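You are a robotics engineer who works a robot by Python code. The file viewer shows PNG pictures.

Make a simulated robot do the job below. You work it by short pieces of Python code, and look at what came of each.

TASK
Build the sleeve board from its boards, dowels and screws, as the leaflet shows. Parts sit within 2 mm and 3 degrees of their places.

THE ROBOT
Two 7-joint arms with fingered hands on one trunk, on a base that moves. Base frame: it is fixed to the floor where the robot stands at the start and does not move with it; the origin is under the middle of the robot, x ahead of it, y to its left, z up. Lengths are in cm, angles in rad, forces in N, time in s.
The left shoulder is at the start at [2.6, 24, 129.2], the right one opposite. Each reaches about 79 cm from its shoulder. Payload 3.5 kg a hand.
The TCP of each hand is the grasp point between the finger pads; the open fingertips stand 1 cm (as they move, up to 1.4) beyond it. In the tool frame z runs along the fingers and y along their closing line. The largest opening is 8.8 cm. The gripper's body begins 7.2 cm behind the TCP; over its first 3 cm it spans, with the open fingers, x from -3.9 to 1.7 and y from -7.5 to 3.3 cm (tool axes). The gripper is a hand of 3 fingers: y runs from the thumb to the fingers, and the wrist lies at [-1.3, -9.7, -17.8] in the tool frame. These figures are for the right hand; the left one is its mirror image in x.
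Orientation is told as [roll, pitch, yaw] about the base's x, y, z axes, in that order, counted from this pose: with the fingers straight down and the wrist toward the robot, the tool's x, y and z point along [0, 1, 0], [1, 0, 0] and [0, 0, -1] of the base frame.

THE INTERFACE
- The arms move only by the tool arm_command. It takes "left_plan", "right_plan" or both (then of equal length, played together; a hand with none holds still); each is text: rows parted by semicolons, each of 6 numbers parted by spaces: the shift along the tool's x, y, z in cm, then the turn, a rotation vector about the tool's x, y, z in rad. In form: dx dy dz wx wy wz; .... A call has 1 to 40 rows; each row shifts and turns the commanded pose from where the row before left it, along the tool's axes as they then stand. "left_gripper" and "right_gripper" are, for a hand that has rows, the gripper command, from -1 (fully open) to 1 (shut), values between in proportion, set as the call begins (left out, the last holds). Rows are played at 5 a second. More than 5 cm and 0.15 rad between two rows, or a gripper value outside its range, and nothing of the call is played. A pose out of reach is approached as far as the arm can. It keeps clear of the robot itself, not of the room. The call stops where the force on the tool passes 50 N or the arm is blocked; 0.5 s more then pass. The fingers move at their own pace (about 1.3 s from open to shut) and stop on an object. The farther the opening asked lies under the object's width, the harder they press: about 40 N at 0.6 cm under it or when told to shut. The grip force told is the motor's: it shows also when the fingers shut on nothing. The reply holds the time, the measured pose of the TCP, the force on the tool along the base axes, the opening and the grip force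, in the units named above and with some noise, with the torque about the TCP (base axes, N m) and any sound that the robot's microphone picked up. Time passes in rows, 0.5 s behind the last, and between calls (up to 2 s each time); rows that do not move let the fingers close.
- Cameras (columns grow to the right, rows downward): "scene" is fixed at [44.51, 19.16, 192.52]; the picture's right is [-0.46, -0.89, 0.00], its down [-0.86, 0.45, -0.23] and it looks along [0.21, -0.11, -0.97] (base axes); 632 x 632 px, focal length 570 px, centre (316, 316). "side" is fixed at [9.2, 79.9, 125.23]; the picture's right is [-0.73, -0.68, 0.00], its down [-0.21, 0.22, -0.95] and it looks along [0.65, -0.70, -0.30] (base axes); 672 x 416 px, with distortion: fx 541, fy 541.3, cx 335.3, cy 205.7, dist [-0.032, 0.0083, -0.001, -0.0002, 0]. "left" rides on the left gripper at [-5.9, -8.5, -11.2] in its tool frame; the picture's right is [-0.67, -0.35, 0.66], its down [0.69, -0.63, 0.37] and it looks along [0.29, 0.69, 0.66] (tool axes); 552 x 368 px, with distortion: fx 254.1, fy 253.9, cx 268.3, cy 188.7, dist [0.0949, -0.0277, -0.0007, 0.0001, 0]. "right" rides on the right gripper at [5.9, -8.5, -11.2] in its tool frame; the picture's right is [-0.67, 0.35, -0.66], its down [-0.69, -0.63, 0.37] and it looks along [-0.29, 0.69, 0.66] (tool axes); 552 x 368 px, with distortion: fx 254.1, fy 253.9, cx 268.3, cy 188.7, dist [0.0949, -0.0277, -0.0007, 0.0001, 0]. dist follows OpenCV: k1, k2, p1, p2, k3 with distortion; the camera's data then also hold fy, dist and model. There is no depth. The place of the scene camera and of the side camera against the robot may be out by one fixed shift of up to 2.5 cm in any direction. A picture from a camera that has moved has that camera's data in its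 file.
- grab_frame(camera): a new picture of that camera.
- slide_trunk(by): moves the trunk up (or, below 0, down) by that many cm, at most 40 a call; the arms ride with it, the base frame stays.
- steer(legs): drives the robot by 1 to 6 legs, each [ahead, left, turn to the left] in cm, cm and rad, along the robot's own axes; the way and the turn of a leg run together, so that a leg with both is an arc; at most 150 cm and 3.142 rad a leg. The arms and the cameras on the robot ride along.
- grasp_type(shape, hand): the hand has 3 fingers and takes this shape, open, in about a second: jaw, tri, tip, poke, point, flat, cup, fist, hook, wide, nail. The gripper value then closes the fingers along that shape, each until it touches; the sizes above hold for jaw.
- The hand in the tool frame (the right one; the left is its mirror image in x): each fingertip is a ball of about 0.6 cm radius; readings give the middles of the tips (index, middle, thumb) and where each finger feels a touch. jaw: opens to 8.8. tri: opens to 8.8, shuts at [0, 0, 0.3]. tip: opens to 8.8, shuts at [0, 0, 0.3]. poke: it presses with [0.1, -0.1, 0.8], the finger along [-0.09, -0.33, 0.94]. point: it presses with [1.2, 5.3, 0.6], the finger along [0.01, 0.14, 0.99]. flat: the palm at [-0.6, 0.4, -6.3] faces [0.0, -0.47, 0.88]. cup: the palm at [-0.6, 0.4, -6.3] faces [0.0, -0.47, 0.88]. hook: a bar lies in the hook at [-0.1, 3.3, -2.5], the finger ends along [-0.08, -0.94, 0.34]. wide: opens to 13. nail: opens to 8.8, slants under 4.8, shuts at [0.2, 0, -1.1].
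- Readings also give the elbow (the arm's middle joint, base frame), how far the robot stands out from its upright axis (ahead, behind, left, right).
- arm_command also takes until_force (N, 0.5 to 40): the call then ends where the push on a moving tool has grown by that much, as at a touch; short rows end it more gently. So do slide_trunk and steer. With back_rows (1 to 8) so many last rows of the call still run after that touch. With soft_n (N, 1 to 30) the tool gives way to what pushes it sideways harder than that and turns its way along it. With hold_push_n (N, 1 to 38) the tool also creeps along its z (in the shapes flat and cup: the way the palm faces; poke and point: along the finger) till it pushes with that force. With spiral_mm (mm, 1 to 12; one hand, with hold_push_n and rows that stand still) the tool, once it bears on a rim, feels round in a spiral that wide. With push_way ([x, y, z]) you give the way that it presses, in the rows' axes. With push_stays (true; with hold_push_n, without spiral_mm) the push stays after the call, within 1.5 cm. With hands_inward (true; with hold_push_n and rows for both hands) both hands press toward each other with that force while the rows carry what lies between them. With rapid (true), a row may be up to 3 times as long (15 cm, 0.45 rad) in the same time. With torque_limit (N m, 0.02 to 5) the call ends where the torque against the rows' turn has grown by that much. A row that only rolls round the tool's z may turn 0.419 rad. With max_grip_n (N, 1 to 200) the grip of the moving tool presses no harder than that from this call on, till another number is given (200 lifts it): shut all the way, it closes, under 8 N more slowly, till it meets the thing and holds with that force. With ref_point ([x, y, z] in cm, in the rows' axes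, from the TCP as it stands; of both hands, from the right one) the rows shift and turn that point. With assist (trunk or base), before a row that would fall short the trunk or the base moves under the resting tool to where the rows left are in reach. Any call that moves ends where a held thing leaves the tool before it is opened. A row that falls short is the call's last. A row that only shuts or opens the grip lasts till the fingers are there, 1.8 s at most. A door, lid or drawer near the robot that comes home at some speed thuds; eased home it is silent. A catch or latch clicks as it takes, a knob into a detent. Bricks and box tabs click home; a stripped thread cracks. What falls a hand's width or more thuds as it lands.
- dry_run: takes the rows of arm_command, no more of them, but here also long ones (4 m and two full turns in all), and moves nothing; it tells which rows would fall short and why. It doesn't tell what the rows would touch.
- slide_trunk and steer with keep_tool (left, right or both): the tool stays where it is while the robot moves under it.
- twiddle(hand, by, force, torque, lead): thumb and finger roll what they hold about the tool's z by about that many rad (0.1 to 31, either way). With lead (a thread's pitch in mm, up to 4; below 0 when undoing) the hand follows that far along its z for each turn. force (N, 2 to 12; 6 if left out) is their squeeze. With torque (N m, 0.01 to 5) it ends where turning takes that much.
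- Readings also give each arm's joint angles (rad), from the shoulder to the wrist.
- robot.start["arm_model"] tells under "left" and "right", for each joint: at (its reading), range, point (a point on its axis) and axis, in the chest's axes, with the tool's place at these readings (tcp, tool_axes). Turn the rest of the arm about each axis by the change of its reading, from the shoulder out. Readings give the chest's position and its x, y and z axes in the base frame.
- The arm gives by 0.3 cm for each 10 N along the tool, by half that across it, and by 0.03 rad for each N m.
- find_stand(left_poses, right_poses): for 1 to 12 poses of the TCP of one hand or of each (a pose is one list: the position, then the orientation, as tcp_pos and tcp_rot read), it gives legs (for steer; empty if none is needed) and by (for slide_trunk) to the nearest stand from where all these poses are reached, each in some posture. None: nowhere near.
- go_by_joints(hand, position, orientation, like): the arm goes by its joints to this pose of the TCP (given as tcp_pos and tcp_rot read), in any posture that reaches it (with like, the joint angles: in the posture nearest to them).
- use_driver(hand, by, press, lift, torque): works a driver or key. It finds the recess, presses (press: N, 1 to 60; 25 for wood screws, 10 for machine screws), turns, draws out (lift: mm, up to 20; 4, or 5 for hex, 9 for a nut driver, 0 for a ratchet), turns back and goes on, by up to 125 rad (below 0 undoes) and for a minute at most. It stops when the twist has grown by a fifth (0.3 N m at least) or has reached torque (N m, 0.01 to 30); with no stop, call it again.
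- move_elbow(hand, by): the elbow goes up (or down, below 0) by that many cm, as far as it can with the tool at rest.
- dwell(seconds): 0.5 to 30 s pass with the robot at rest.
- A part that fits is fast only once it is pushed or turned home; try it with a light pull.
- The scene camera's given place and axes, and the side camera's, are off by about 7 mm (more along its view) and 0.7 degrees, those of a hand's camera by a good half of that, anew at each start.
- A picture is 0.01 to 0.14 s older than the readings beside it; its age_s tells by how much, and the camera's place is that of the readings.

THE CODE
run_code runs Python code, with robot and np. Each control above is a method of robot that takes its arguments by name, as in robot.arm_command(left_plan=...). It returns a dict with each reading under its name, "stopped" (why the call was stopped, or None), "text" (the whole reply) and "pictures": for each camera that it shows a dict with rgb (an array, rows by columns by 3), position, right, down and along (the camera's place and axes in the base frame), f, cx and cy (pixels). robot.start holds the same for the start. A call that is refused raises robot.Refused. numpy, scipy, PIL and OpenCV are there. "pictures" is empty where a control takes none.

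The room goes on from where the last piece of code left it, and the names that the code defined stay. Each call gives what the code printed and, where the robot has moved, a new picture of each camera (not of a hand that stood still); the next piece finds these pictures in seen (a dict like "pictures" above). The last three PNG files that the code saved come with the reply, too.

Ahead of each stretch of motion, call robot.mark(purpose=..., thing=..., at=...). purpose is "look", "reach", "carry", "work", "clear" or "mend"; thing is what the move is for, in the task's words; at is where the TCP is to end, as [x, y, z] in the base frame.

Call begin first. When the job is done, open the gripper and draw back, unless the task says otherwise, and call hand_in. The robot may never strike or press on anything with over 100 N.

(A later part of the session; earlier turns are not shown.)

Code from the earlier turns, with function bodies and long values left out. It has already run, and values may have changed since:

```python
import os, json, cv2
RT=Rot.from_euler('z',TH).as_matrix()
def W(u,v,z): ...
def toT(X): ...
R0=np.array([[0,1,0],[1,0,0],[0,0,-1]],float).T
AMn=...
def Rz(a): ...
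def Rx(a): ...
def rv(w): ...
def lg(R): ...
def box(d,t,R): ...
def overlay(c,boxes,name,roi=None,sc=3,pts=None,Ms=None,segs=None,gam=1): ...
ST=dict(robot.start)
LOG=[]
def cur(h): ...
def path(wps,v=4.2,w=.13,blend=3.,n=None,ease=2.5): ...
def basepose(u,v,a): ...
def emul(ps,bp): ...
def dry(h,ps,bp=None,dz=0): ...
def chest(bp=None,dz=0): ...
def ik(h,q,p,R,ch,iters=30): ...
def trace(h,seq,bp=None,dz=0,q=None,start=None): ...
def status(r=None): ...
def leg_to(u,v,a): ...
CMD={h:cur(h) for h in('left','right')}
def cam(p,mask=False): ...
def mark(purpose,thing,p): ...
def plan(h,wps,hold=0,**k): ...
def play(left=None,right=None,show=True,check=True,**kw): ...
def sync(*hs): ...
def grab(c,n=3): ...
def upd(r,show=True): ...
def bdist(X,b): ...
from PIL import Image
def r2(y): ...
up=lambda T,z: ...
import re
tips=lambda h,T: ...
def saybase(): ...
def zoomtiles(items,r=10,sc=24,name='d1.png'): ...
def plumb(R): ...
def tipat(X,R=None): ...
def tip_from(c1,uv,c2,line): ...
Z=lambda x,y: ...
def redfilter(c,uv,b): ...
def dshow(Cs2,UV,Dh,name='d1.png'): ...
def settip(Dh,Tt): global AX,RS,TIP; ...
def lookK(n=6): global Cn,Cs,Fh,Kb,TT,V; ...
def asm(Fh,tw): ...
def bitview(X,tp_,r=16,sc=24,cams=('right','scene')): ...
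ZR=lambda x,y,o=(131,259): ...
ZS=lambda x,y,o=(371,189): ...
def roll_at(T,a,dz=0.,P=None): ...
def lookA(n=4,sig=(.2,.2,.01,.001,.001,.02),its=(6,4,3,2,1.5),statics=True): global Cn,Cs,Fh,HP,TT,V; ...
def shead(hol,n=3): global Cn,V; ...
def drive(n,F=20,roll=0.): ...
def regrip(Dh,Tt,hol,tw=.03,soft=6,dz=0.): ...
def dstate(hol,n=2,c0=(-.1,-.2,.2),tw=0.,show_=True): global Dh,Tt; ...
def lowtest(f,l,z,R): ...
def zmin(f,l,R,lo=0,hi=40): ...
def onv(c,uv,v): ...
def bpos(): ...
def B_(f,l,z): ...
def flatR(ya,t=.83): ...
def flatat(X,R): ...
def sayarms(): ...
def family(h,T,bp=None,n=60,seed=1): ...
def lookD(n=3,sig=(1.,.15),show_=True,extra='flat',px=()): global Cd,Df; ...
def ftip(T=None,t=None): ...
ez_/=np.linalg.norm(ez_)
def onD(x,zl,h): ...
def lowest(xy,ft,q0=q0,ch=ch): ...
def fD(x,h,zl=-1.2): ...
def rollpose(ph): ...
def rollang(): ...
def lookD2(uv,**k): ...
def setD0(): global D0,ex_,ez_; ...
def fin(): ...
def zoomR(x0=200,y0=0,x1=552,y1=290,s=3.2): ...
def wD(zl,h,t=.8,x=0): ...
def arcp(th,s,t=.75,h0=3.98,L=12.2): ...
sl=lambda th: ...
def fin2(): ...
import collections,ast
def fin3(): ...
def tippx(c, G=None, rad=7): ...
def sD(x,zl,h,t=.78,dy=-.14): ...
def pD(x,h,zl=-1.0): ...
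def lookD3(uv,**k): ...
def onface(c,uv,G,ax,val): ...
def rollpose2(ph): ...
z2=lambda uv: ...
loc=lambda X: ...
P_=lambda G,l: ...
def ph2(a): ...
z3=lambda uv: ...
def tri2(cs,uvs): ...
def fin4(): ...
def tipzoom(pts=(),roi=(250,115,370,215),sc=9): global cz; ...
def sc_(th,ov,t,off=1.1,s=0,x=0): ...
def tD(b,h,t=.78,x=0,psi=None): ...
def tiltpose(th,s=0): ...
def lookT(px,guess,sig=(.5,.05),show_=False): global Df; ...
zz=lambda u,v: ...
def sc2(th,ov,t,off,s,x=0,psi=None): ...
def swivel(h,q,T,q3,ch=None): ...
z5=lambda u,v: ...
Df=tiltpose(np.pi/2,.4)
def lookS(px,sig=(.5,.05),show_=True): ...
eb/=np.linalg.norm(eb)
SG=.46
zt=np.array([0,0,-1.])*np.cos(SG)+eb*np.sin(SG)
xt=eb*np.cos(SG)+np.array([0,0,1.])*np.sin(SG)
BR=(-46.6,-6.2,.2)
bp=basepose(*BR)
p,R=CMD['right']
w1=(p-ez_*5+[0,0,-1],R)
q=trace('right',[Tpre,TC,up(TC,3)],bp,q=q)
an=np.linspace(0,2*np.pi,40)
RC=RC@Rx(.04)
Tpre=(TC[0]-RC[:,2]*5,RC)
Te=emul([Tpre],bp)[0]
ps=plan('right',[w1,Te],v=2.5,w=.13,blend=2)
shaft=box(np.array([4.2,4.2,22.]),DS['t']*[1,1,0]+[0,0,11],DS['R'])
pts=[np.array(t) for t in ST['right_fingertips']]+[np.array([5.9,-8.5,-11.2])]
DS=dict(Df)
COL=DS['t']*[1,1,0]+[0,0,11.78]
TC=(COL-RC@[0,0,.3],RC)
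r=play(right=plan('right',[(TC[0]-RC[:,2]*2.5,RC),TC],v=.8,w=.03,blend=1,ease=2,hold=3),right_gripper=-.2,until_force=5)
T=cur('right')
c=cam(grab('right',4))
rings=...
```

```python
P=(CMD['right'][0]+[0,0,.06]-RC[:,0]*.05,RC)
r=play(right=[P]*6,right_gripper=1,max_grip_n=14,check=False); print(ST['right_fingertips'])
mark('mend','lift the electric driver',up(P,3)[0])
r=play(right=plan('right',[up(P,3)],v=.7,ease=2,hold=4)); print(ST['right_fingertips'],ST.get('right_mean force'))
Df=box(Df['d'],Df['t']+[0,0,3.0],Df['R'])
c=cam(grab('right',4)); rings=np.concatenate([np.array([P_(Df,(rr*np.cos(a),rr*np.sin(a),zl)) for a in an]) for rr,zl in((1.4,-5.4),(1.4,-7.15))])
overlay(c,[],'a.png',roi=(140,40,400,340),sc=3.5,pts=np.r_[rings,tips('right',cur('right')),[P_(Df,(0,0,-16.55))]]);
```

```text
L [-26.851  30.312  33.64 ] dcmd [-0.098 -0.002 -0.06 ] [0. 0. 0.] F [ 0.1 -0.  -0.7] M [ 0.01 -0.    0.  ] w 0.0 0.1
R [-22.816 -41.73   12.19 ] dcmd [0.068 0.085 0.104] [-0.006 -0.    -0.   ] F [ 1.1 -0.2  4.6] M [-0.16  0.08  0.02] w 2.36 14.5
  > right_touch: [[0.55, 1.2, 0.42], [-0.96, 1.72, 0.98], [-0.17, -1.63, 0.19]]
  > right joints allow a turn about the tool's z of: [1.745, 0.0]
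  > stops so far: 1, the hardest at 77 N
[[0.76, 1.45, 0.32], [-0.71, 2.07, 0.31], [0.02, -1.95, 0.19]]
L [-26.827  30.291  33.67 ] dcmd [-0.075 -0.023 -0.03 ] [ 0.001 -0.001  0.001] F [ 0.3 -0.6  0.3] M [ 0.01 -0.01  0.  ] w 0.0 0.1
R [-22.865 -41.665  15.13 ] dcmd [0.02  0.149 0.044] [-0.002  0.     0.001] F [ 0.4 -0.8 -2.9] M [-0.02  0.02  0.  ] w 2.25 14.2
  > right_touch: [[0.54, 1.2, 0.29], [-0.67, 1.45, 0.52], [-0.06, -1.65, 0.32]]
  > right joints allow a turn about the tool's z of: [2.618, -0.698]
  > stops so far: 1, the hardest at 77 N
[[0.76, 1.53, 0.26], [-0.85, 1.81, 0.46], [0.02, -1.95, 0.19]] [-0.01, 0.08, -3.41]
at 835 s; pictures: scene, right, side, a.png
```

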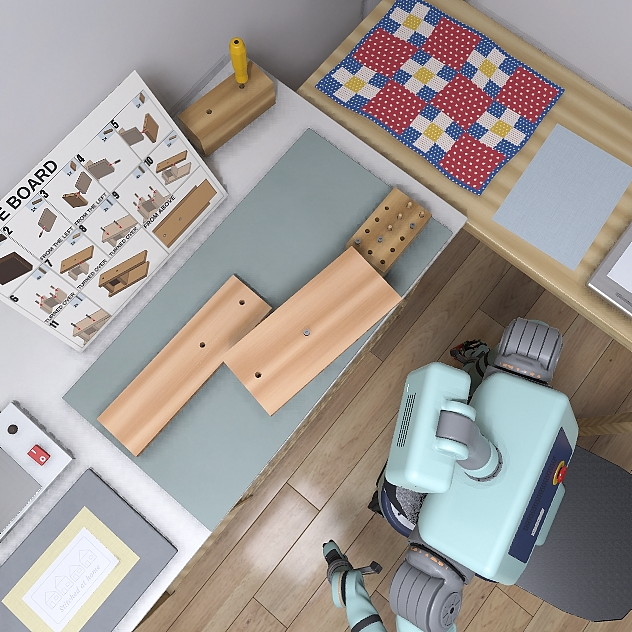

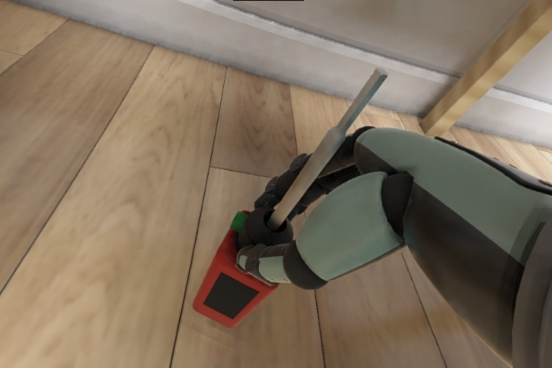

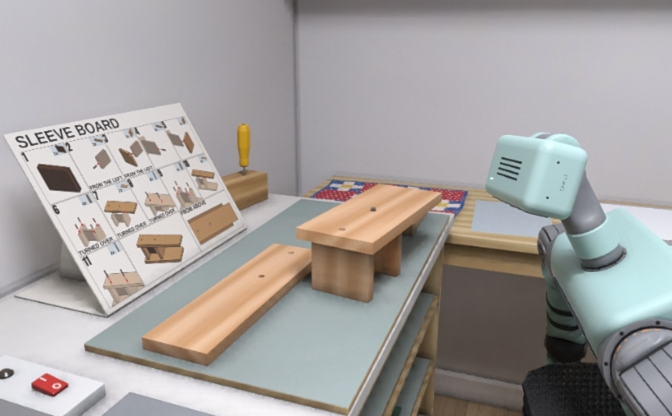

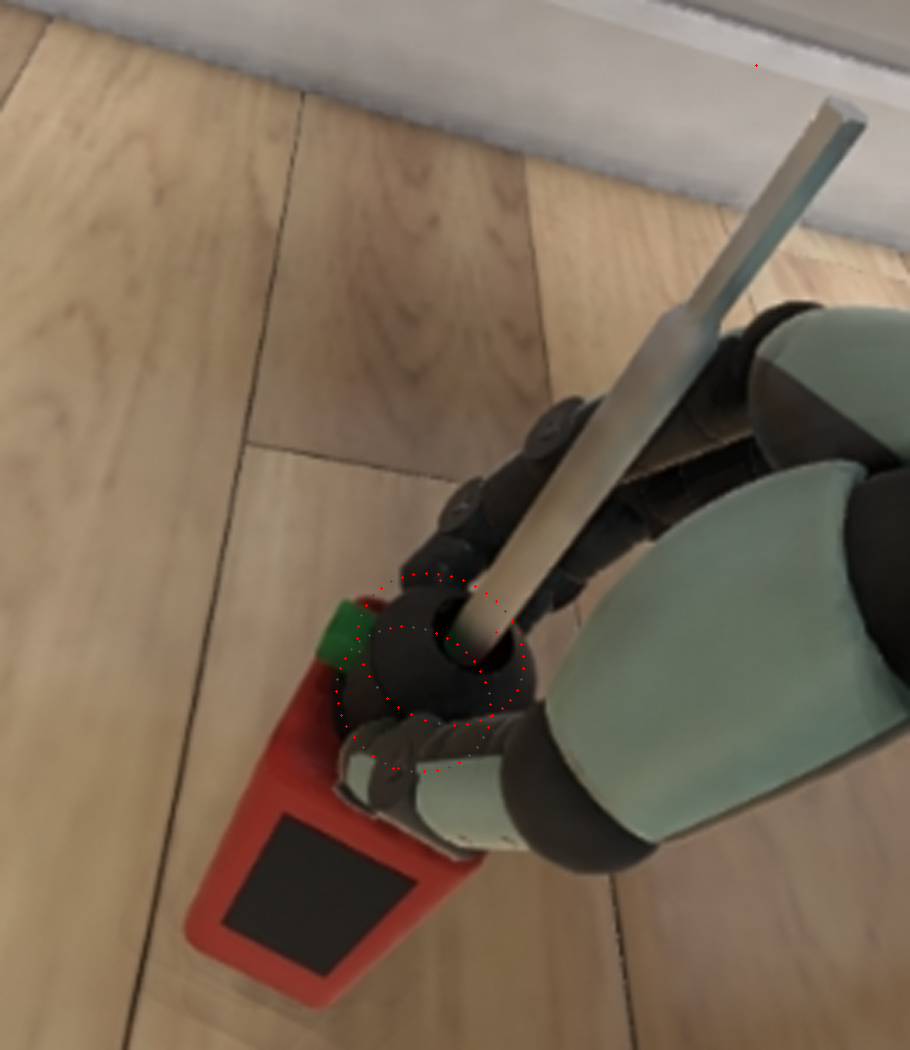

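```python
def inhand(uv=None,sig=(.3,.1),show_=False):
    global Df,DinT
    T=cur('right')
    if DinT is not None: Df=box(Df['d'],T[0]+T[1]@DinT[0],T[1]@DinT[1])
    lookD(px=[((0,0,-16.55),uv)] if uv is not None else [],extra=None,sig=sig,show_=show_)
    DinT=(T[1].T@(Df['t']-T[0]),T[1].T@Df['R']); print('thumb on driver',Df['R'].T@(tips('right',T)[2]-Df['t']))
DinT=None; inhand((140+845/3.5,40+112/3.5),show_=True); im0=Cd[0]['rgb'].copy()
mark('mend','carry the electric driver up to the bench',W(-25,-30,30))
r=robot.steer(legs=[leg_to(-50,5,.15)]); upd(r,False); sync(); status(r); saybase()
p,R=CMD['right']; T1=(p+RT@[3,2,14],Rz(-.9)@R)
q=trace('right',[T1])
r=play(right=plan('right',[T1],v=2.2,w=.11,ease=3,hold=2),right_gripper=1,max_grip_n=17); sayarms(); inhand((140+845/3.5,40+112/3.5),show_=True)
```

```text
centre [-22.384 -41.587   8.336] axis [ 0.069  0.011 -0.998] up [ 0.061 -0.035] tip [-23.531 -41.762  24.845] back [-22.009 -41.53    2.949]
middle finger on driver [-0.68   1.796 -6.062] index [ 0.734  1.569 -6.874]
thumb on driver [ 0.163 -1.935 -6.639]
L [-28.605  39.783  33.59 ] dcmd [0. 0. 0.] [0. 0. 0.] F [0.7 0.3 0.3] M [0.   0.   0.03] w 0.0 0.0
R [-27.98  -32.254  15.05 ] dcmd [0. 0. 0.] [0. 0. 0.] F [ 1.1  0.1 -2.5] M [-0.02 -0.02  0.  ] w 2.25 13.8
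  > right_touch: [[0.51, 1.22, 0.3], [-0.73, 1.49, 0.53], [-0.21, -1.63, 0.27]]
  > stops so far: 1, the hardest at 77 N
base [-49.906   4.147] 0.151 [0.0, 45.5]
[ 0.03  0.39 -0.23  1.67  0.83 -2.27 -1.9 ] 0.00 0.000 elbow [-40. -29.  60.] wrist [-18. -19.  45.]
L [-28.589  39.744  33.61 ] dcmd [ 0.016 -0.039  0.02 ] [0. 0. 0.] F [-1.1 -0.3  0.6] M [0.   0.01 0.  ] w 0.0 0.0
R [-24.929 -30.291  28.97 ] dcmd [ 0.051 -0.037 -0.08 ] [ 0.001 -0.001  0.005] F [ 0.7 -0.4 -2.4] M [0.02 0.   0.01] w 2.21 17.2
  > right_touch: [[0.64, 1.08, 0.25], [-0.61, 1.55, 0.48], [-0.1, -1.49, 0.35]]
  > right joints allow a turn about the tool's z of: [2.269, -3.142]
  > stops so far: 1, the hardest at 77 N
left [-0.2   0.86 -0.3   2.05  0.56 -0.81  0.44] elbow [-54.  51.  71.]
right [ 0.02  0.36 -0.21  1.68  0.8  -2.27 -1.93] elbow [-40. -29.  60.]
chest [-37.331   6.146  88.3  ] pitch 0.542 [0.0, 45.5] [36.9, 26.2, 54.1, 40.7]
centre [-24.799 -30.762  22.052] axis [ 0.065 -0.056 -0.996] up [ 0.072 -0.046] tip [-25.878 -29.843  38.541] back [-24.447 -31.062  16.672]
middle finger on driver [-0.734  1.495 -6.388] index [ 0.802  1.138 -7.005]
thumb on driver [ 0.238 -2.169 -6.733]
at 840 s; pictures: scene, right, left, side, d1.png
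```

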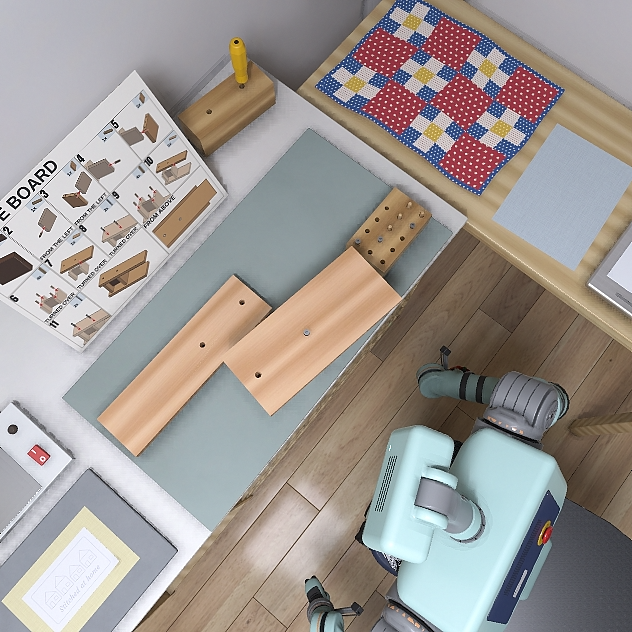

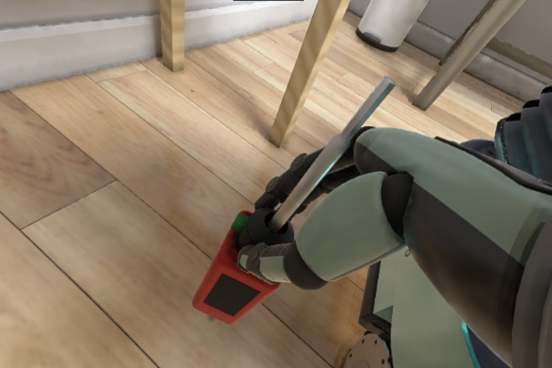

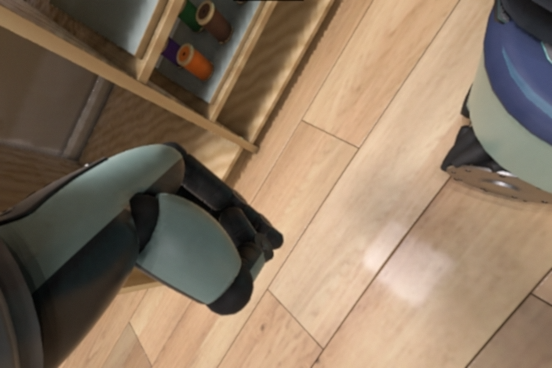

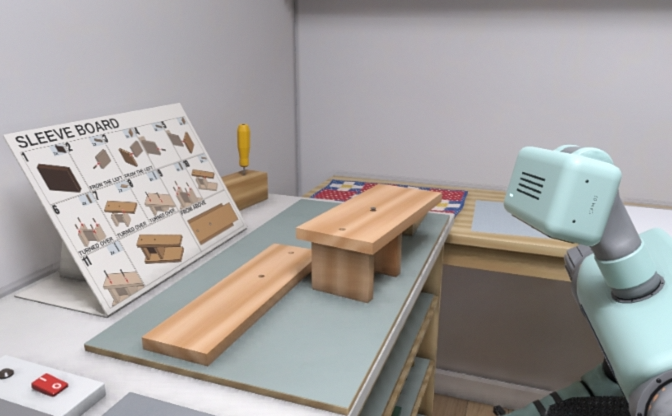

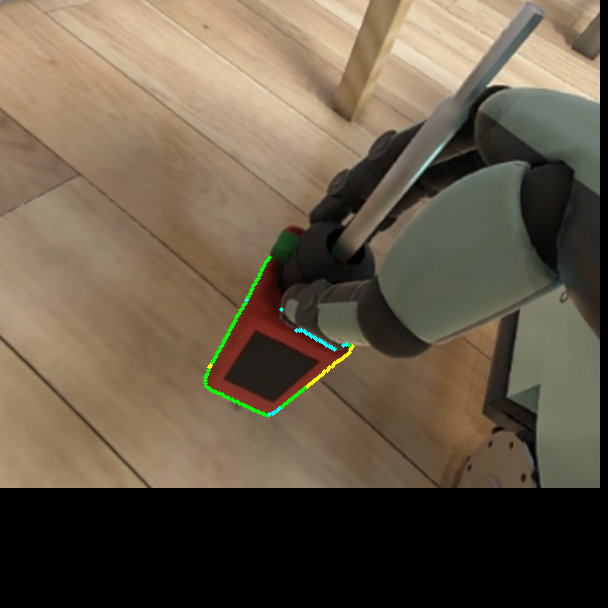

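```python
inhand((389.5,80),show_=False)
rings=np.concatenate([np.array([P_(Df,(rr*np.cos(a),rr*np.sin(a),zl)) for a in an]) for rr,zl in((1.4,-5.4),(1.4,-7.15))])
im1=Cd[0]['rgb']; A=np.concatenate([cv2.resize(i[160:300,200:320].astype(np.uint8),None,fx=5,fy=5,interpolation=cv2.INTER_CUBIC) for i in(im0,im1)],1); A=(255*(A/255.)**.6).astype(np.uint8); Image.fromarray(A).save('a.png')
T=cur('right'); print(np.round([Df['R'].T@(T[0]+T[1]@np.array(t)-Df['t']) for t in ast.literal_eval(re.search(r'right_touch: (.*)',LOG[-1]['text']).group(1))],2))
```

```text
centre [-24.704 -30.712  22.103] axis [ 0.047 -0.074 -0.996] up [ 0.084 -0.025] tip [-25.478 -29.488  38.589] back [-24.451 -31.111  16.724]
middle finger on driver [-0.614  1.757 -6.311] index [ 0.925  1.392 -6.916]
thumb on driver [ 0.309 -1.912 -6.727]
[[ 0.73  1.05 -6.88]
 [-0.37  1.45 -6.2 ]
 [ 0.24 -1.56 -6.53]]
at 840 s; pictures: a.png
```

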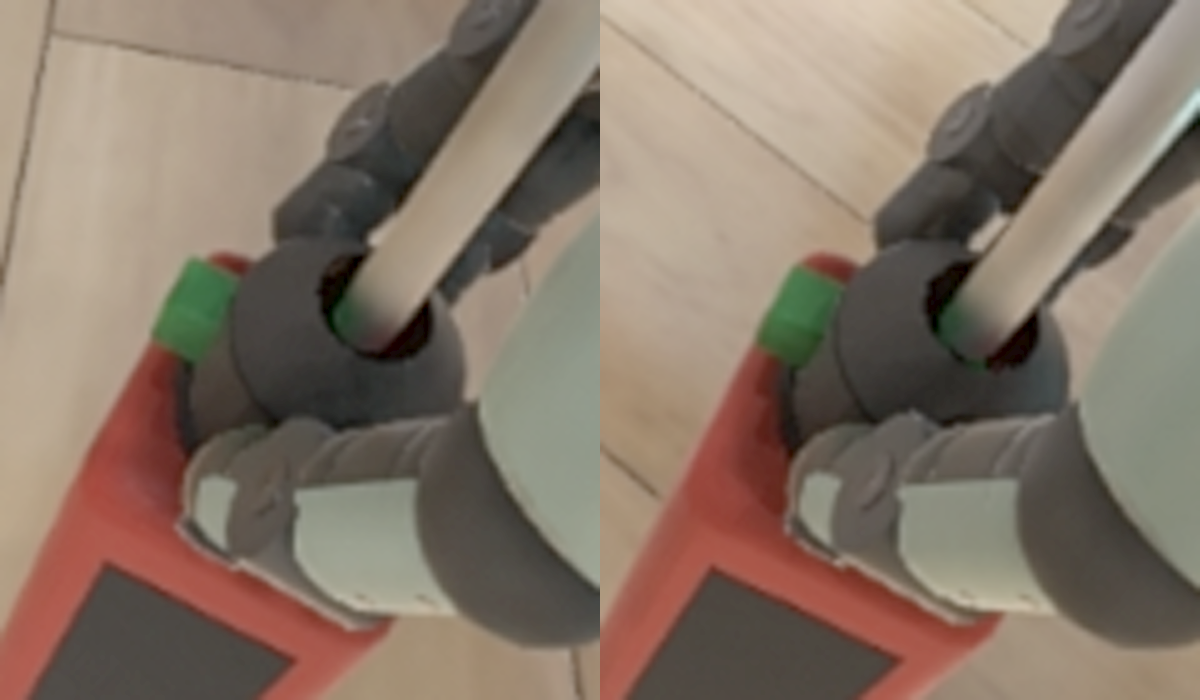

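```python
r=robot.slide_trunk(by=36.3); upd(r,False); sync(); status(r); sayarms(); inhand(None,show_=False); zoomR(140,40,440,340,3.4)
```

```text
L [-28.51   39.776  69.88 ] dcmd [0. 0. 0.] [0. 0. 0.] F [0.1 0.2 0.3] M [-0.01  0.    0.01] w 0.0 0.0
R [-24.981 -30.182  65.36 ] dcmd [0. 0. 0.] [0. 0. 0.] F [-0.4 -0.  -3.7] M [ 0.03 -0.01  0.02] w 2.21 16.6
  > right_touch: [[0.54, 1.11, 0.28], [-0.76, 1.52, 0.5], [-0.08, -1.52, 0.18]]
  > stops so far: 1, the hardest at 77 N
left [-0.05  0.81 -0.67  1.57  0.81 -0.81  0.34] elbow [-55.  49. 106.]
right [ 0.12  0.36 -0.54  0.99  0.9  -2.02 -2.02] elbow [-38. -27. 100.]
chest [-52.139   3.955 128.62 ] pitch 0.026 [-36.3, 9.2] [33.9, 26.2, 52.2, 40.2]
centre [-24.807 -30.714  58.127] axis [ 0.037 -0.094 -0.995] up [ 0.1   -0.015] tip [-25.417 -29.159  74.593] back [-24.608 -31.222  52.755]
middle finger on driver [-0.489  1.792 -6.672] index [ 0.86   1.322 -7.176]
thumb on driver [ 0.283 -1.909 -7.115]
at 845 s; pictures: scene, right, left, side, a.png
```

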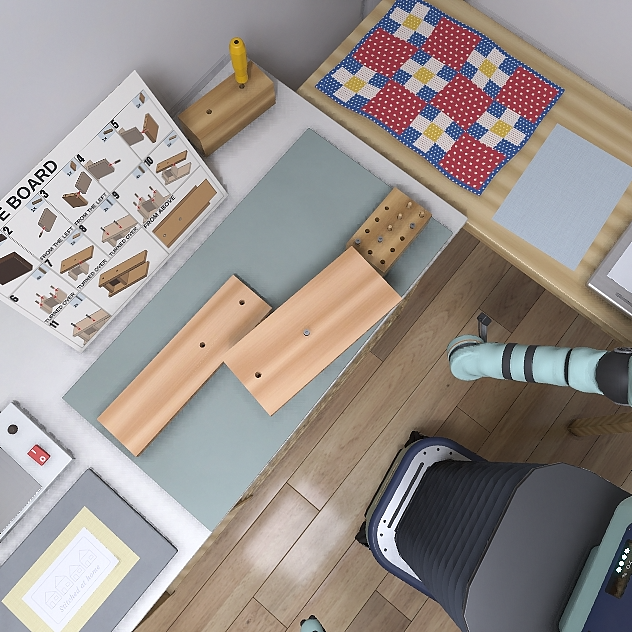

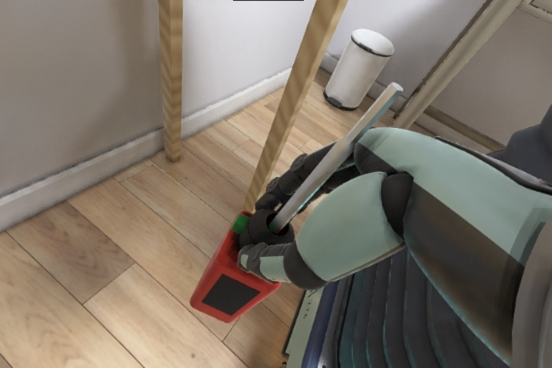

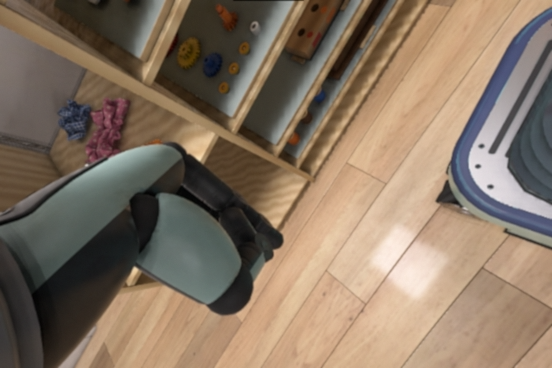

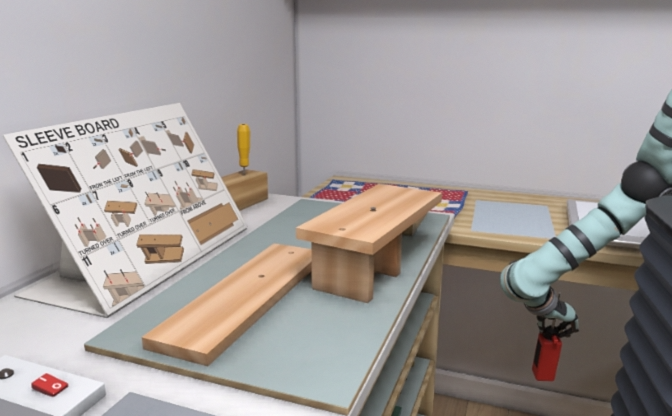

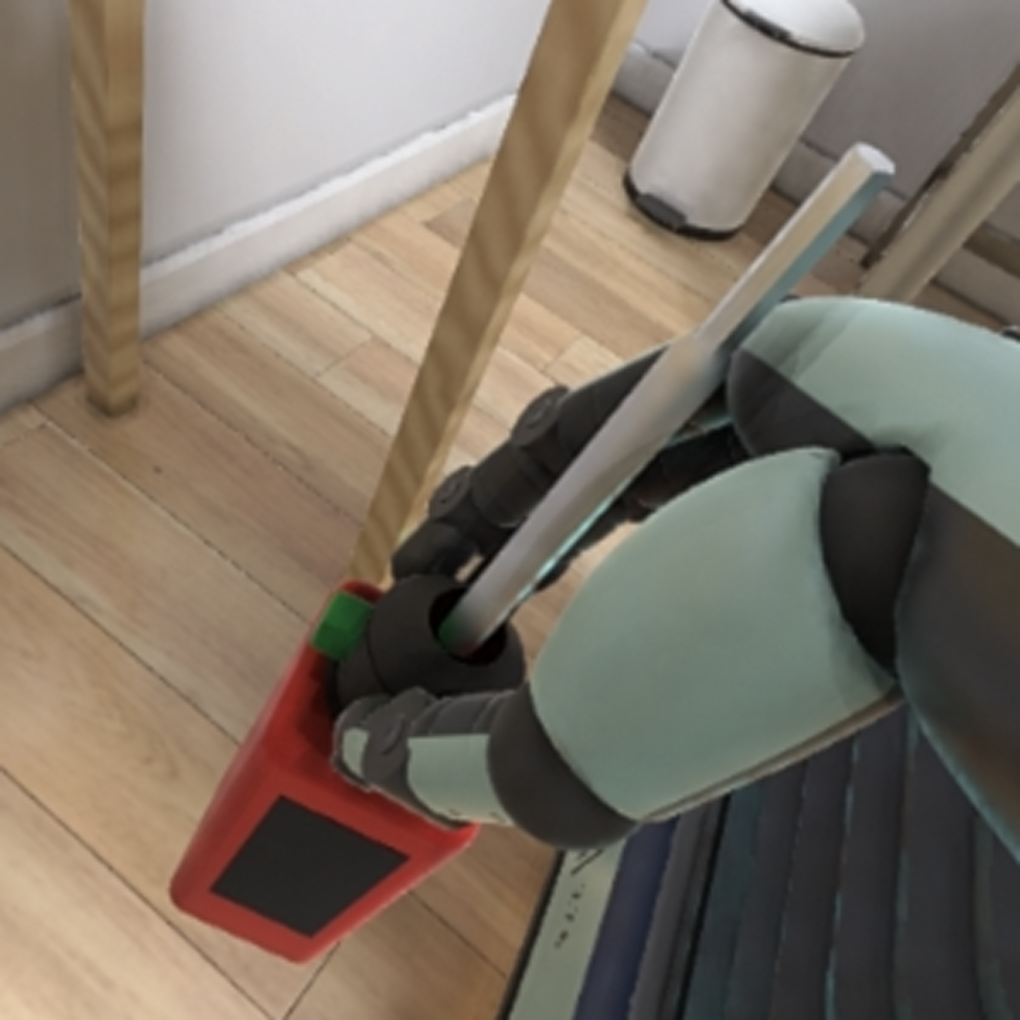

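```python
DinT=(DinT[0]-DinT[1][:,2]*.3,DinT[1])
inhand((140+874/3.4,40+158/3.4),show_=False)
T=cur('right'); print(np.round([Df['R'].T@(T[0]+T[1]@np.array(t)-Df['t']) for t in ast.literal_eval(re.search(r'right_touch: (.*)',LOG[-1]['text']).group(1))],2))
im2=Cd[0]['rgb']; A=np.concatenate([cv2.resize(i[180:290,210:310].astype(np.uint8),None,fx=4,fy=4,interpolation=cv2.INTER_CUBIC) for i in(im0,im1,im2)],1); A=(255*(A/255.)**.6).astype(np.uint8); Image.fromarray(A).save('a.png')
print(Df['R'][:,0]@RT,np.degrees(np.arctan2(*(Df['R'][:,0]@RT)[1::-1])), lg(RT.T@cur('left')[1]@R0.T))
```

```text
centre [-24.84  -30.661  58.407] axis [ 0.053 -0.095 -0.994] up [ 0.104 -0.031] tip [-25.717 -29.088  74.858] back [-24.554 -31.175  53.039]
middle finger on driver [-0.402  1.684 -6.416] index [ 0.942  1.186 -6.907]
thumb on driver [ 0.316 -2.035 -6.799]
[[ 0.83  0.93 -6.89]
 [-0.31  1.33 -6.23]
 [ 0.22 -1.71 -6.77]]
[ 0.211 -0.972  0.104] -77.74880236839488 [ 0.036  0.303 -0.257]
at 845 s; pictures: a.png
```

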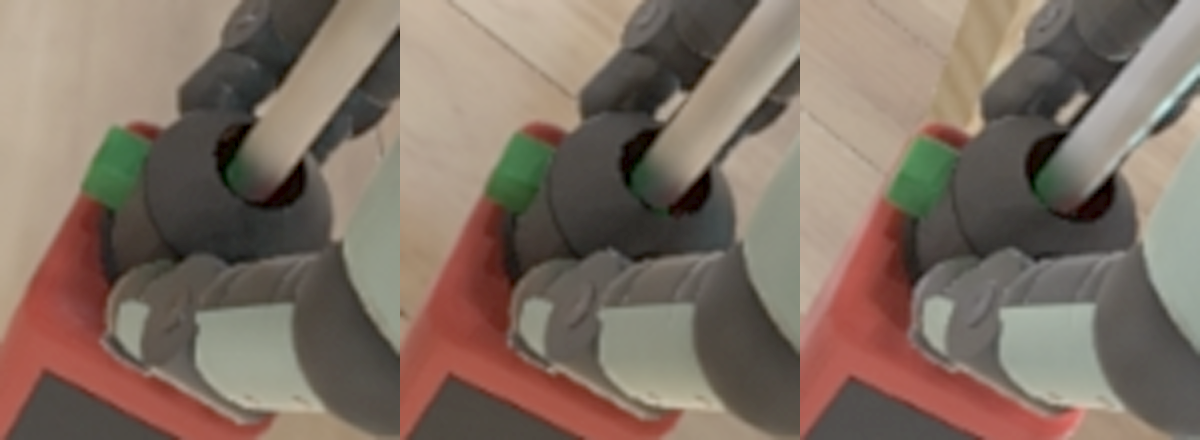

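```python
def Lgrip(D,zl=-2.9,flip=False):
    z=D['R'][:,0]; x=D['R'][:,2]*(-1 if flip else 1); R=np.c_[x,np.cross(z,x),z]; return D['t']+D['R'][:,2]*zl-z*.3,R
def Dfrom(T): return box(Df['d'],T[0]+T[1]@DinT[0],T[1]@DinT[1])
p,R=cur('right'); Rn=Rz(.3)@R
for Hh in [(3,-8,116)]:
    TH1=(W(*Hh),Rn); Dh1=Dfrom(TH1); TL=Lgrip(Dh1); print(np.round(RT.T@TL[1],2),toT(TL[0]))
    wr=[(W(-20,-22,90),Rz(.1)@R),(W(-13,-13,113),Rz(.25)@R),TH1]
    qr=trace('right',wr)
    pl,Rl=cur('left'); Lp=(TL[0]-TL[1][:,2]*8,TL[1]); dR=lg(Rl.T@TL[1])
    wl=[(W(-22,28,92),Rl@rv(dR*.4)),(W(-12,12,109),Rl@rv(dR*.85)),Lp,TL]
    ql=trace('left',wl)
    for s in(1,-1):
        print('roll',s); trace('left',[(TL[0],TL[1]@Rz(s*a)) for a in(1,2,np.pi)],q=ql)
```

```text
[[ 0.08  0.87  0.49]
 [-0.08  0.49 -0.87]
 [-0.99  0.03  0.1 ]] [  2.901  -7.938 111.898]
[ 0.11 -0.4   0.28  1.89  0.08 -2.86 -2.48] 2.65 0.066 elbow [-42.  -8. 101.] wrist [-14. -12. 106.]
[ 0.93 -0.4   0.58  2.   -0.69 -2.86 -2.97] 14.31 0.466 elbow [-25.  -2. 112.] wrist [ -7. -11. 132.]
[ 1.62 -0.4   1.4   0.99 -0.66 -2.84 -2.53] 1.50 0.032 elbow [-21.   2. 126.] wrist [  7.   3. 132.]
[-0.15  0.94 -0.4   2.14  1.21 -0.76  0.74] 0.00 0.000 elbow [-57.  51. 110.] wrist [-31.  40. 106.]
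[-0.09  0.16 -0.38  2.23  0.75 -0.72  1.22] 0.00 0.000 elbow [-53.  32.  99.] wrist [-28.  25. 110.]
[ 0.14 -0.35 -0.41  1.66  0.37 -0.3   1.14] 0.00 0.000 elbow [-45.  18. 101.] wrist [-18.  10. 108.]
[ 0.33 -0.4  -0.32  1.36  0.1  -0.17  1.24] 5.73 0.116 elbow [-40.  17. 103.] wrist [-14.   6. 106.]
roll 1
[ 0.65 -0.29 -0.44  0.87 -0.29  0.84  0.64] 0.00 0.000 elbow [-33.  19. 106.] wrist [ -9.   5. 101.]
[ 1.05 -0.18 -0.6   0.33 -0.63  1.58 -0.17] 0.81 0.017 elbow [-25.  20. 114.] wrist [ -1.  10. 102.]
[ 1.48 -0.4  -1.24  0.03 -1.31  2.77 -1.83] 20.91 0.880 elbow [-26.  11. 122.] wrist [ -1.  -1. 114.]
roll -1
[ 0.55 -0.4  -0.35  1.49  0.42 -1.13  2.53] 0.02 0.000 elbow [-36.  16. 106.] wrist [-12.   5. 117.]
[ 0.82 -0.4   0.09  1.25  1.14 -1.72  3.  ] 2.76 0.126 elbow [-30.  17. 110.] wrist [ -3.  12. 119.]
[ 1.03 -0.31  0.26  0.67  1.94 -1.81  3.  ] 2.01 0.628 elbow [-26.  19. 114.] wrist [  2.  12. 112.]
at 845 s; pictures: none, as the robot has not moved
```

```python
import inspect
for k in ['scene','side','right']:
    r=robot.grab_frame(camera=k); Image.fromarray(r['pictures'][k]['rgb'] if 'pictures' in r else r['rgb']).save(k+'_now.png')
```

```text
at 845 s; pictures: scene_now.png, side_now.png, right_now.png
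```

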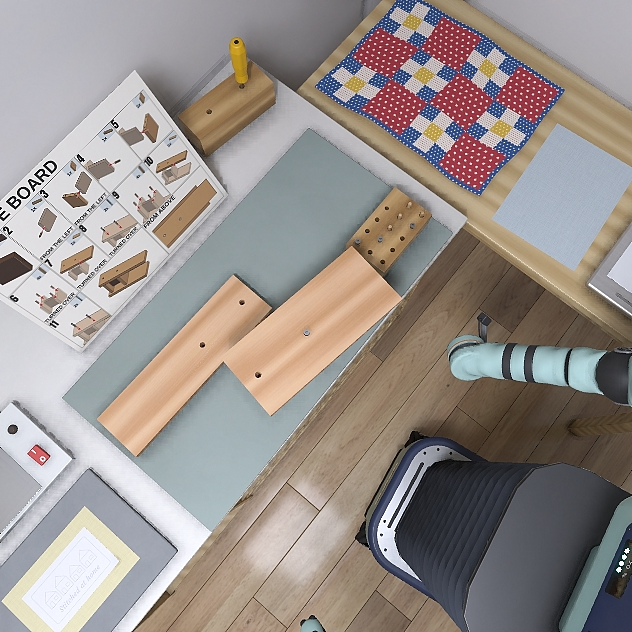

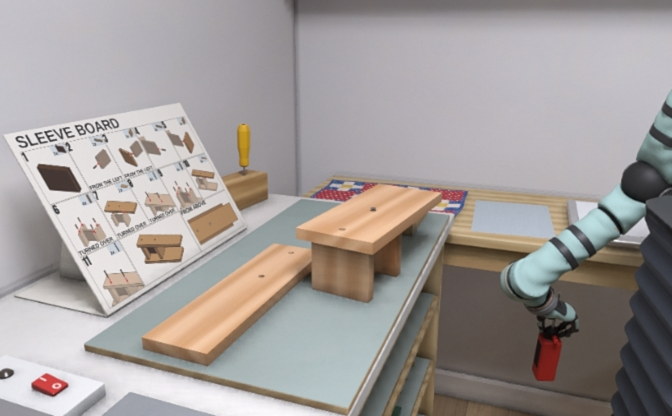

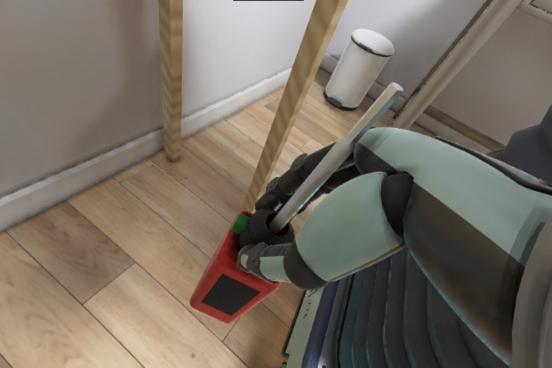

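```python
import time
def follow(h,q,seq,ch,last,v=8,w=.25,it=8):
    rg=AMn[h]['rng']; worst=9; err=0
    for s in seq:
        for pp in path([last,s],v=v,w=w,ease=0):
            q,ep,er,el,wr=ik(h,q,*pp,ch,it+4); err=max(err,ep/30+er); worst=min(worst,np.minimum(q-rg[:,0],rg[:,1]-q).min())
        last=s
    return q,worst,err,el,wr
def Rho(pos,dpsi):
    T=cur('right'); M=Rz(dpsi); return pos+M@(T[0]-Df['t']),M@T[1]
def Lg(D,side,flip,zl=-2.9,dep=.3):
    z=D['R']@[np.cos(side*np.pi/2),np.sin(side*np.pi/2),0]; x=D['R'][:,2]*(-1 if flip else 1); R=np.c_[x,np.cross(z,x),z]
    return D['t']+D['R'][:,2]*zl-z*dep,R
ch=chest(); t0=time.time()
sayarms()
for pos in [(2,0,110),(2,6,110),(-6,4,108)]:
  for dpsi in(-1.0,-1.4,-1.8,-2.2):
    TR=Rho(W(*pos),dpsi); T=cur('right')
    via=(W(-20,-22,100),Rz(dpsi*.6)@T[1])
    q,m,e,el,wr=follow('right',ST['right_joint angles'],[via,TR],ch,T)
    print(pos,dpsi,np.round(q,2),'m %.2f e %.3f'%(m,e),np.round(toT(el)),np.round(toT(wr)))
print(time.time()-t0)
```

```text
left [-0.05  0.81 -0.67  1.57  0.81 -0.81  0.34] elbow [-55.  49. 106.]
right [ 0.12  0.36 -0.54  0.99  0.9  -2.02 -2.02] elbow [-38. -27. 100.]
chest [-52.139   3.955 128.62 ] pitch 0.026 [-36.3, 9.2] [33.9, 26.2, 52.2, 40.2]
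(2, 0, 110) -1.0 [ 1.57  0.29 -0.61  0.33  2.86 -2.86  0.36] m 0.00 e 0.987 [-14. -11. 131.] [ 13.  -2. 135.]
(2, 0, 110) -1.4 [ 1.53  0.33 -0.64  0.31  2.86 -2.83  0.05] m 0.00 e 0.244 [-13. -13. 131.] [ 14.  -5. 133.]
(2, 0, 110) -1.8 [ 1.35  0.63 -0.82  0.91  2.68 -2.08  0.05] m 0.00 e 0.003 [-13. -23. 127.] [ 11.  -9. 133.]
(2, 0, 110) -2.2 [ 1.17  0.77 -0.68  1.27  2.35 -1.74  0.34] m 0.00 e 0.001 [-15. -29. 124.] [  7. -12. 133.]
(2, 6, 110) -1.0 [ 1.7   0.11 -0.71  0.05  2.84 -2.86  0.07] m 0.00 e 1.064 [-16.  -5. 134.] [ 11.   4. 134.]
(2, 6, 110) -1.4 [ 1.57  0.26 -0.8   0.33  2.86 -2.59 -0.07] m 0.00 e 0.125 [-14. -10. 131.] [ 13.   1. 133.]
(2, 6, 110) -1.8 [ 1.42  0.48 -0.81  0.77  2.6  -2.03  0.04] m 0.00 e 0.003 [-13. -18. 128.] [ 11.  -3. 133.]
(2, 6, 110) -2.2 [ 1.24  0.63 -0.71  1.2   2.26 -1.69  0.37] m 0.00 e 0.001 [-14. -24. 125.] [  7.  -6. 133.]
(-6, 4, 108) -1.0 [ 1.49  0.45 -1.09  0.92  2.86 -2.53 -0.12] m 0.00 e 0.453 [-13. -16. 129.] [  7.   4. 131.]
(-6, 4, 108) -1.4 [ 1.37  0.6  -1.    1.15  2.83 -2.08 -0.06] m 0.00 e 0.008 [-13. -22. 127.] [  6.  -1. 131.]
(-6, 4, 108) -1.8 [ 1.19  0.7  -0.8   1.41  2.51 -1.81  0.21] m 0.00 e 0.003 [-15. -27. 124.] [  3.  -5. 131.]
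(-6, 4, 108) -2.2 [ 1.05  0.8  -0.69  1.67  2.19 -1.56  0.55] m 0.00 e 0.001 [-17. -31. 122.] [ -1.  -8. 131.]
1.685852289199829
at 845 s; pictures: none, as the robot has not moved
```

```python
def follow2(h,q,ps,ch,every=3,it=8):
    rg=AMn[h]['rng']; q=np.array(q)
    for i,pp in enumerate(ps):
        q0=q; q,ep,er,el,wr=ik(h,q,*pp,ch,it)
        if i%every==0 or i==len(ps)-1: print(i,np.round(q,2),'dq %.2f'%np.abs(q-q0).max(),'%.2f %.3f'%(ep,er),'el',np.round(toT(el)),'wr',np.round(toT(wr)),'tcp',np.round(toT(pp[0])))
    return q
sync()
T=cur('right')
for dpsi,f in((-2.2,.75),(-2.6,.75)):
    TR=Rho(W(2,4,108),dpsi); via=(W(-18,-18,103),Rz(dpsi*f)@T[1])
    ps=plan('right',[via,TR],v=4.6,w=.145,blend=10)
    follow2('right',ST['right_joint angles'],ps,ch)
    print(dry('right',ps))
```

```text
0 [ 0.12  0.36 -0.51  1.01  0.93 -2.06 -1.98] dq 0.04 0.00 0.000 el [-38. -27. 100.] wr [-18. -19.  82.] tcp [-25. -30.  66.]
3 [ 0.07  0.2  -0.07  1.3   1.38 -2.86 -1.33] dq 0.39 0.30 0.018 el [-40. -24.  99.] wr [-13. -20.  90.] tcp [-23. -27.  74.]
6 [ 0.26  0.74 -0.56  1.55  2.3  -2.61 -0.64] dq 0.12 0.00 0.000 el [-33. -36. 107.] wr [ -9. -22.  99.] tcp [-22. -24.  84.]
9 [ 0.34  0.95 -0.52  1.75  2.5  -2.3  -0.36] dq 0.10 0.00 0.000 el [-31. -40. 112.] wr [ -7. -24. 109.] tcp [-20. -21.  93.]
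12 [ 0.45  1.04 -0.43  1.86  2.55 -2.01 -0.05] dq 0.12 0.00 0.000 el [-29. -41. 116.] wr [ -6. -24. 119.] tcp [-16. -16. 103.]
15 [ 0.76  0.89 -0.51  1.68  2.43 -1.88  0.22] dq 0.11 0.00 0.000 el [-21. -36. 117.] wr [ -0. -18. 124.] tcp [ -8.  -7. 109.]
18 [ 1.06  0.68 -0.58  1.35  2.26 -1.79  0.37] dq 0.12 0.00 0.000 el [-16. -27. 120.] wr [  6. -10. 129.] tcp [  0.   1. 114.]
20 [ 1.14  0.61 -0.59  1.23  2.21 -1.77  0.38] dq 0.03 0.00 0.000 el [-15. -25. 122.] wr [  7.  -8. 131.] tcp [  2.   4. 115.]
every row is in reach
right fingertips at the last pose, as now bent (base frame): [[56.0, 14.6, 115.0], [57.4, 14.9, 114.3], [56.7, 11.2, 114.9]]
0 [ 0.12  0.36 -0.51  1.    0.92 -2.05 -1.99] dq 0.04 0.00 0.000 el [-38. -27. 100.] wr [-18. -19.  82.] tcp [-25. -30.  66.]
3 [ 0.09  0.25 -0.14  1.24  1.29 -2.69 -1.45] dq 0.28 0.00 0.000 el [-39. -26. 100.] wr [-13. -20.  89.] tcp [-24. -28.  73.]
6 [ 0.2   0.64 -0.46  1.46  2.2  -2.68 -0.69] dq 0.13 0.00 0.000 el [-34. -34. 105.] wr [ -9. -23.  97.] tcp [-22. -25.  81.]
9 [ 0.24  0.85 -0.44  1.66  2.4  -2.37 -0.42] dq 0.10 0.00 0.000 el [-33. -39. 109.] wr [ -8. -26. 105.] tcp [-21. -22.  89.]
12 [ 0.21  0.98 -0.29  1.86  2.45 -2.08 -0.14] dq 0.10 0.00 0.000 el [-34. -42. 112.] wr [ -9. -28. 113.] tcp [-19. -20.  97.]
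15 [ 0.36  1.   -0.24  1.95  2.33 -1.81  0.24] dq 0.14 0.00 0.000 el [-30. -42. 114.] wr [ -8. -25. 121.] tcp [-14. -14. 105.]
18 [ 0.7   0.85 -0.39  1.8   2.09 -1.68  0.58] dq 0.11 0.00 0.000 el [-22. -35. 115.] wr [ -3. -17. 126.] tcp [ -5.  -5. 110.]
21 [ 0.98  0.68 -0.5   1.56  1.88 -1.61  0.8 ] dq 0.07 0.00 0.000 el [-17. -29. 119.] wr [  2. -10. 130.] tcp [  2.   3. 115.]
22 [ 1.    0.67 -0.51  1.54  1.86 -1.61  0.81] dq 0.02 0.00 0.000 el [-16. -28. 119.] wr [  2.  -9. 131.] tcp [  2.   4. 115.]
every row is in reach
right fingertips at the last pose, as now bent (base frame): [[56.7, 14.6, 115.0], [58.0, 14.4, 114.3], [56.0, 11.3, 114.8]]
at 845 s; pictures: scene, side
```

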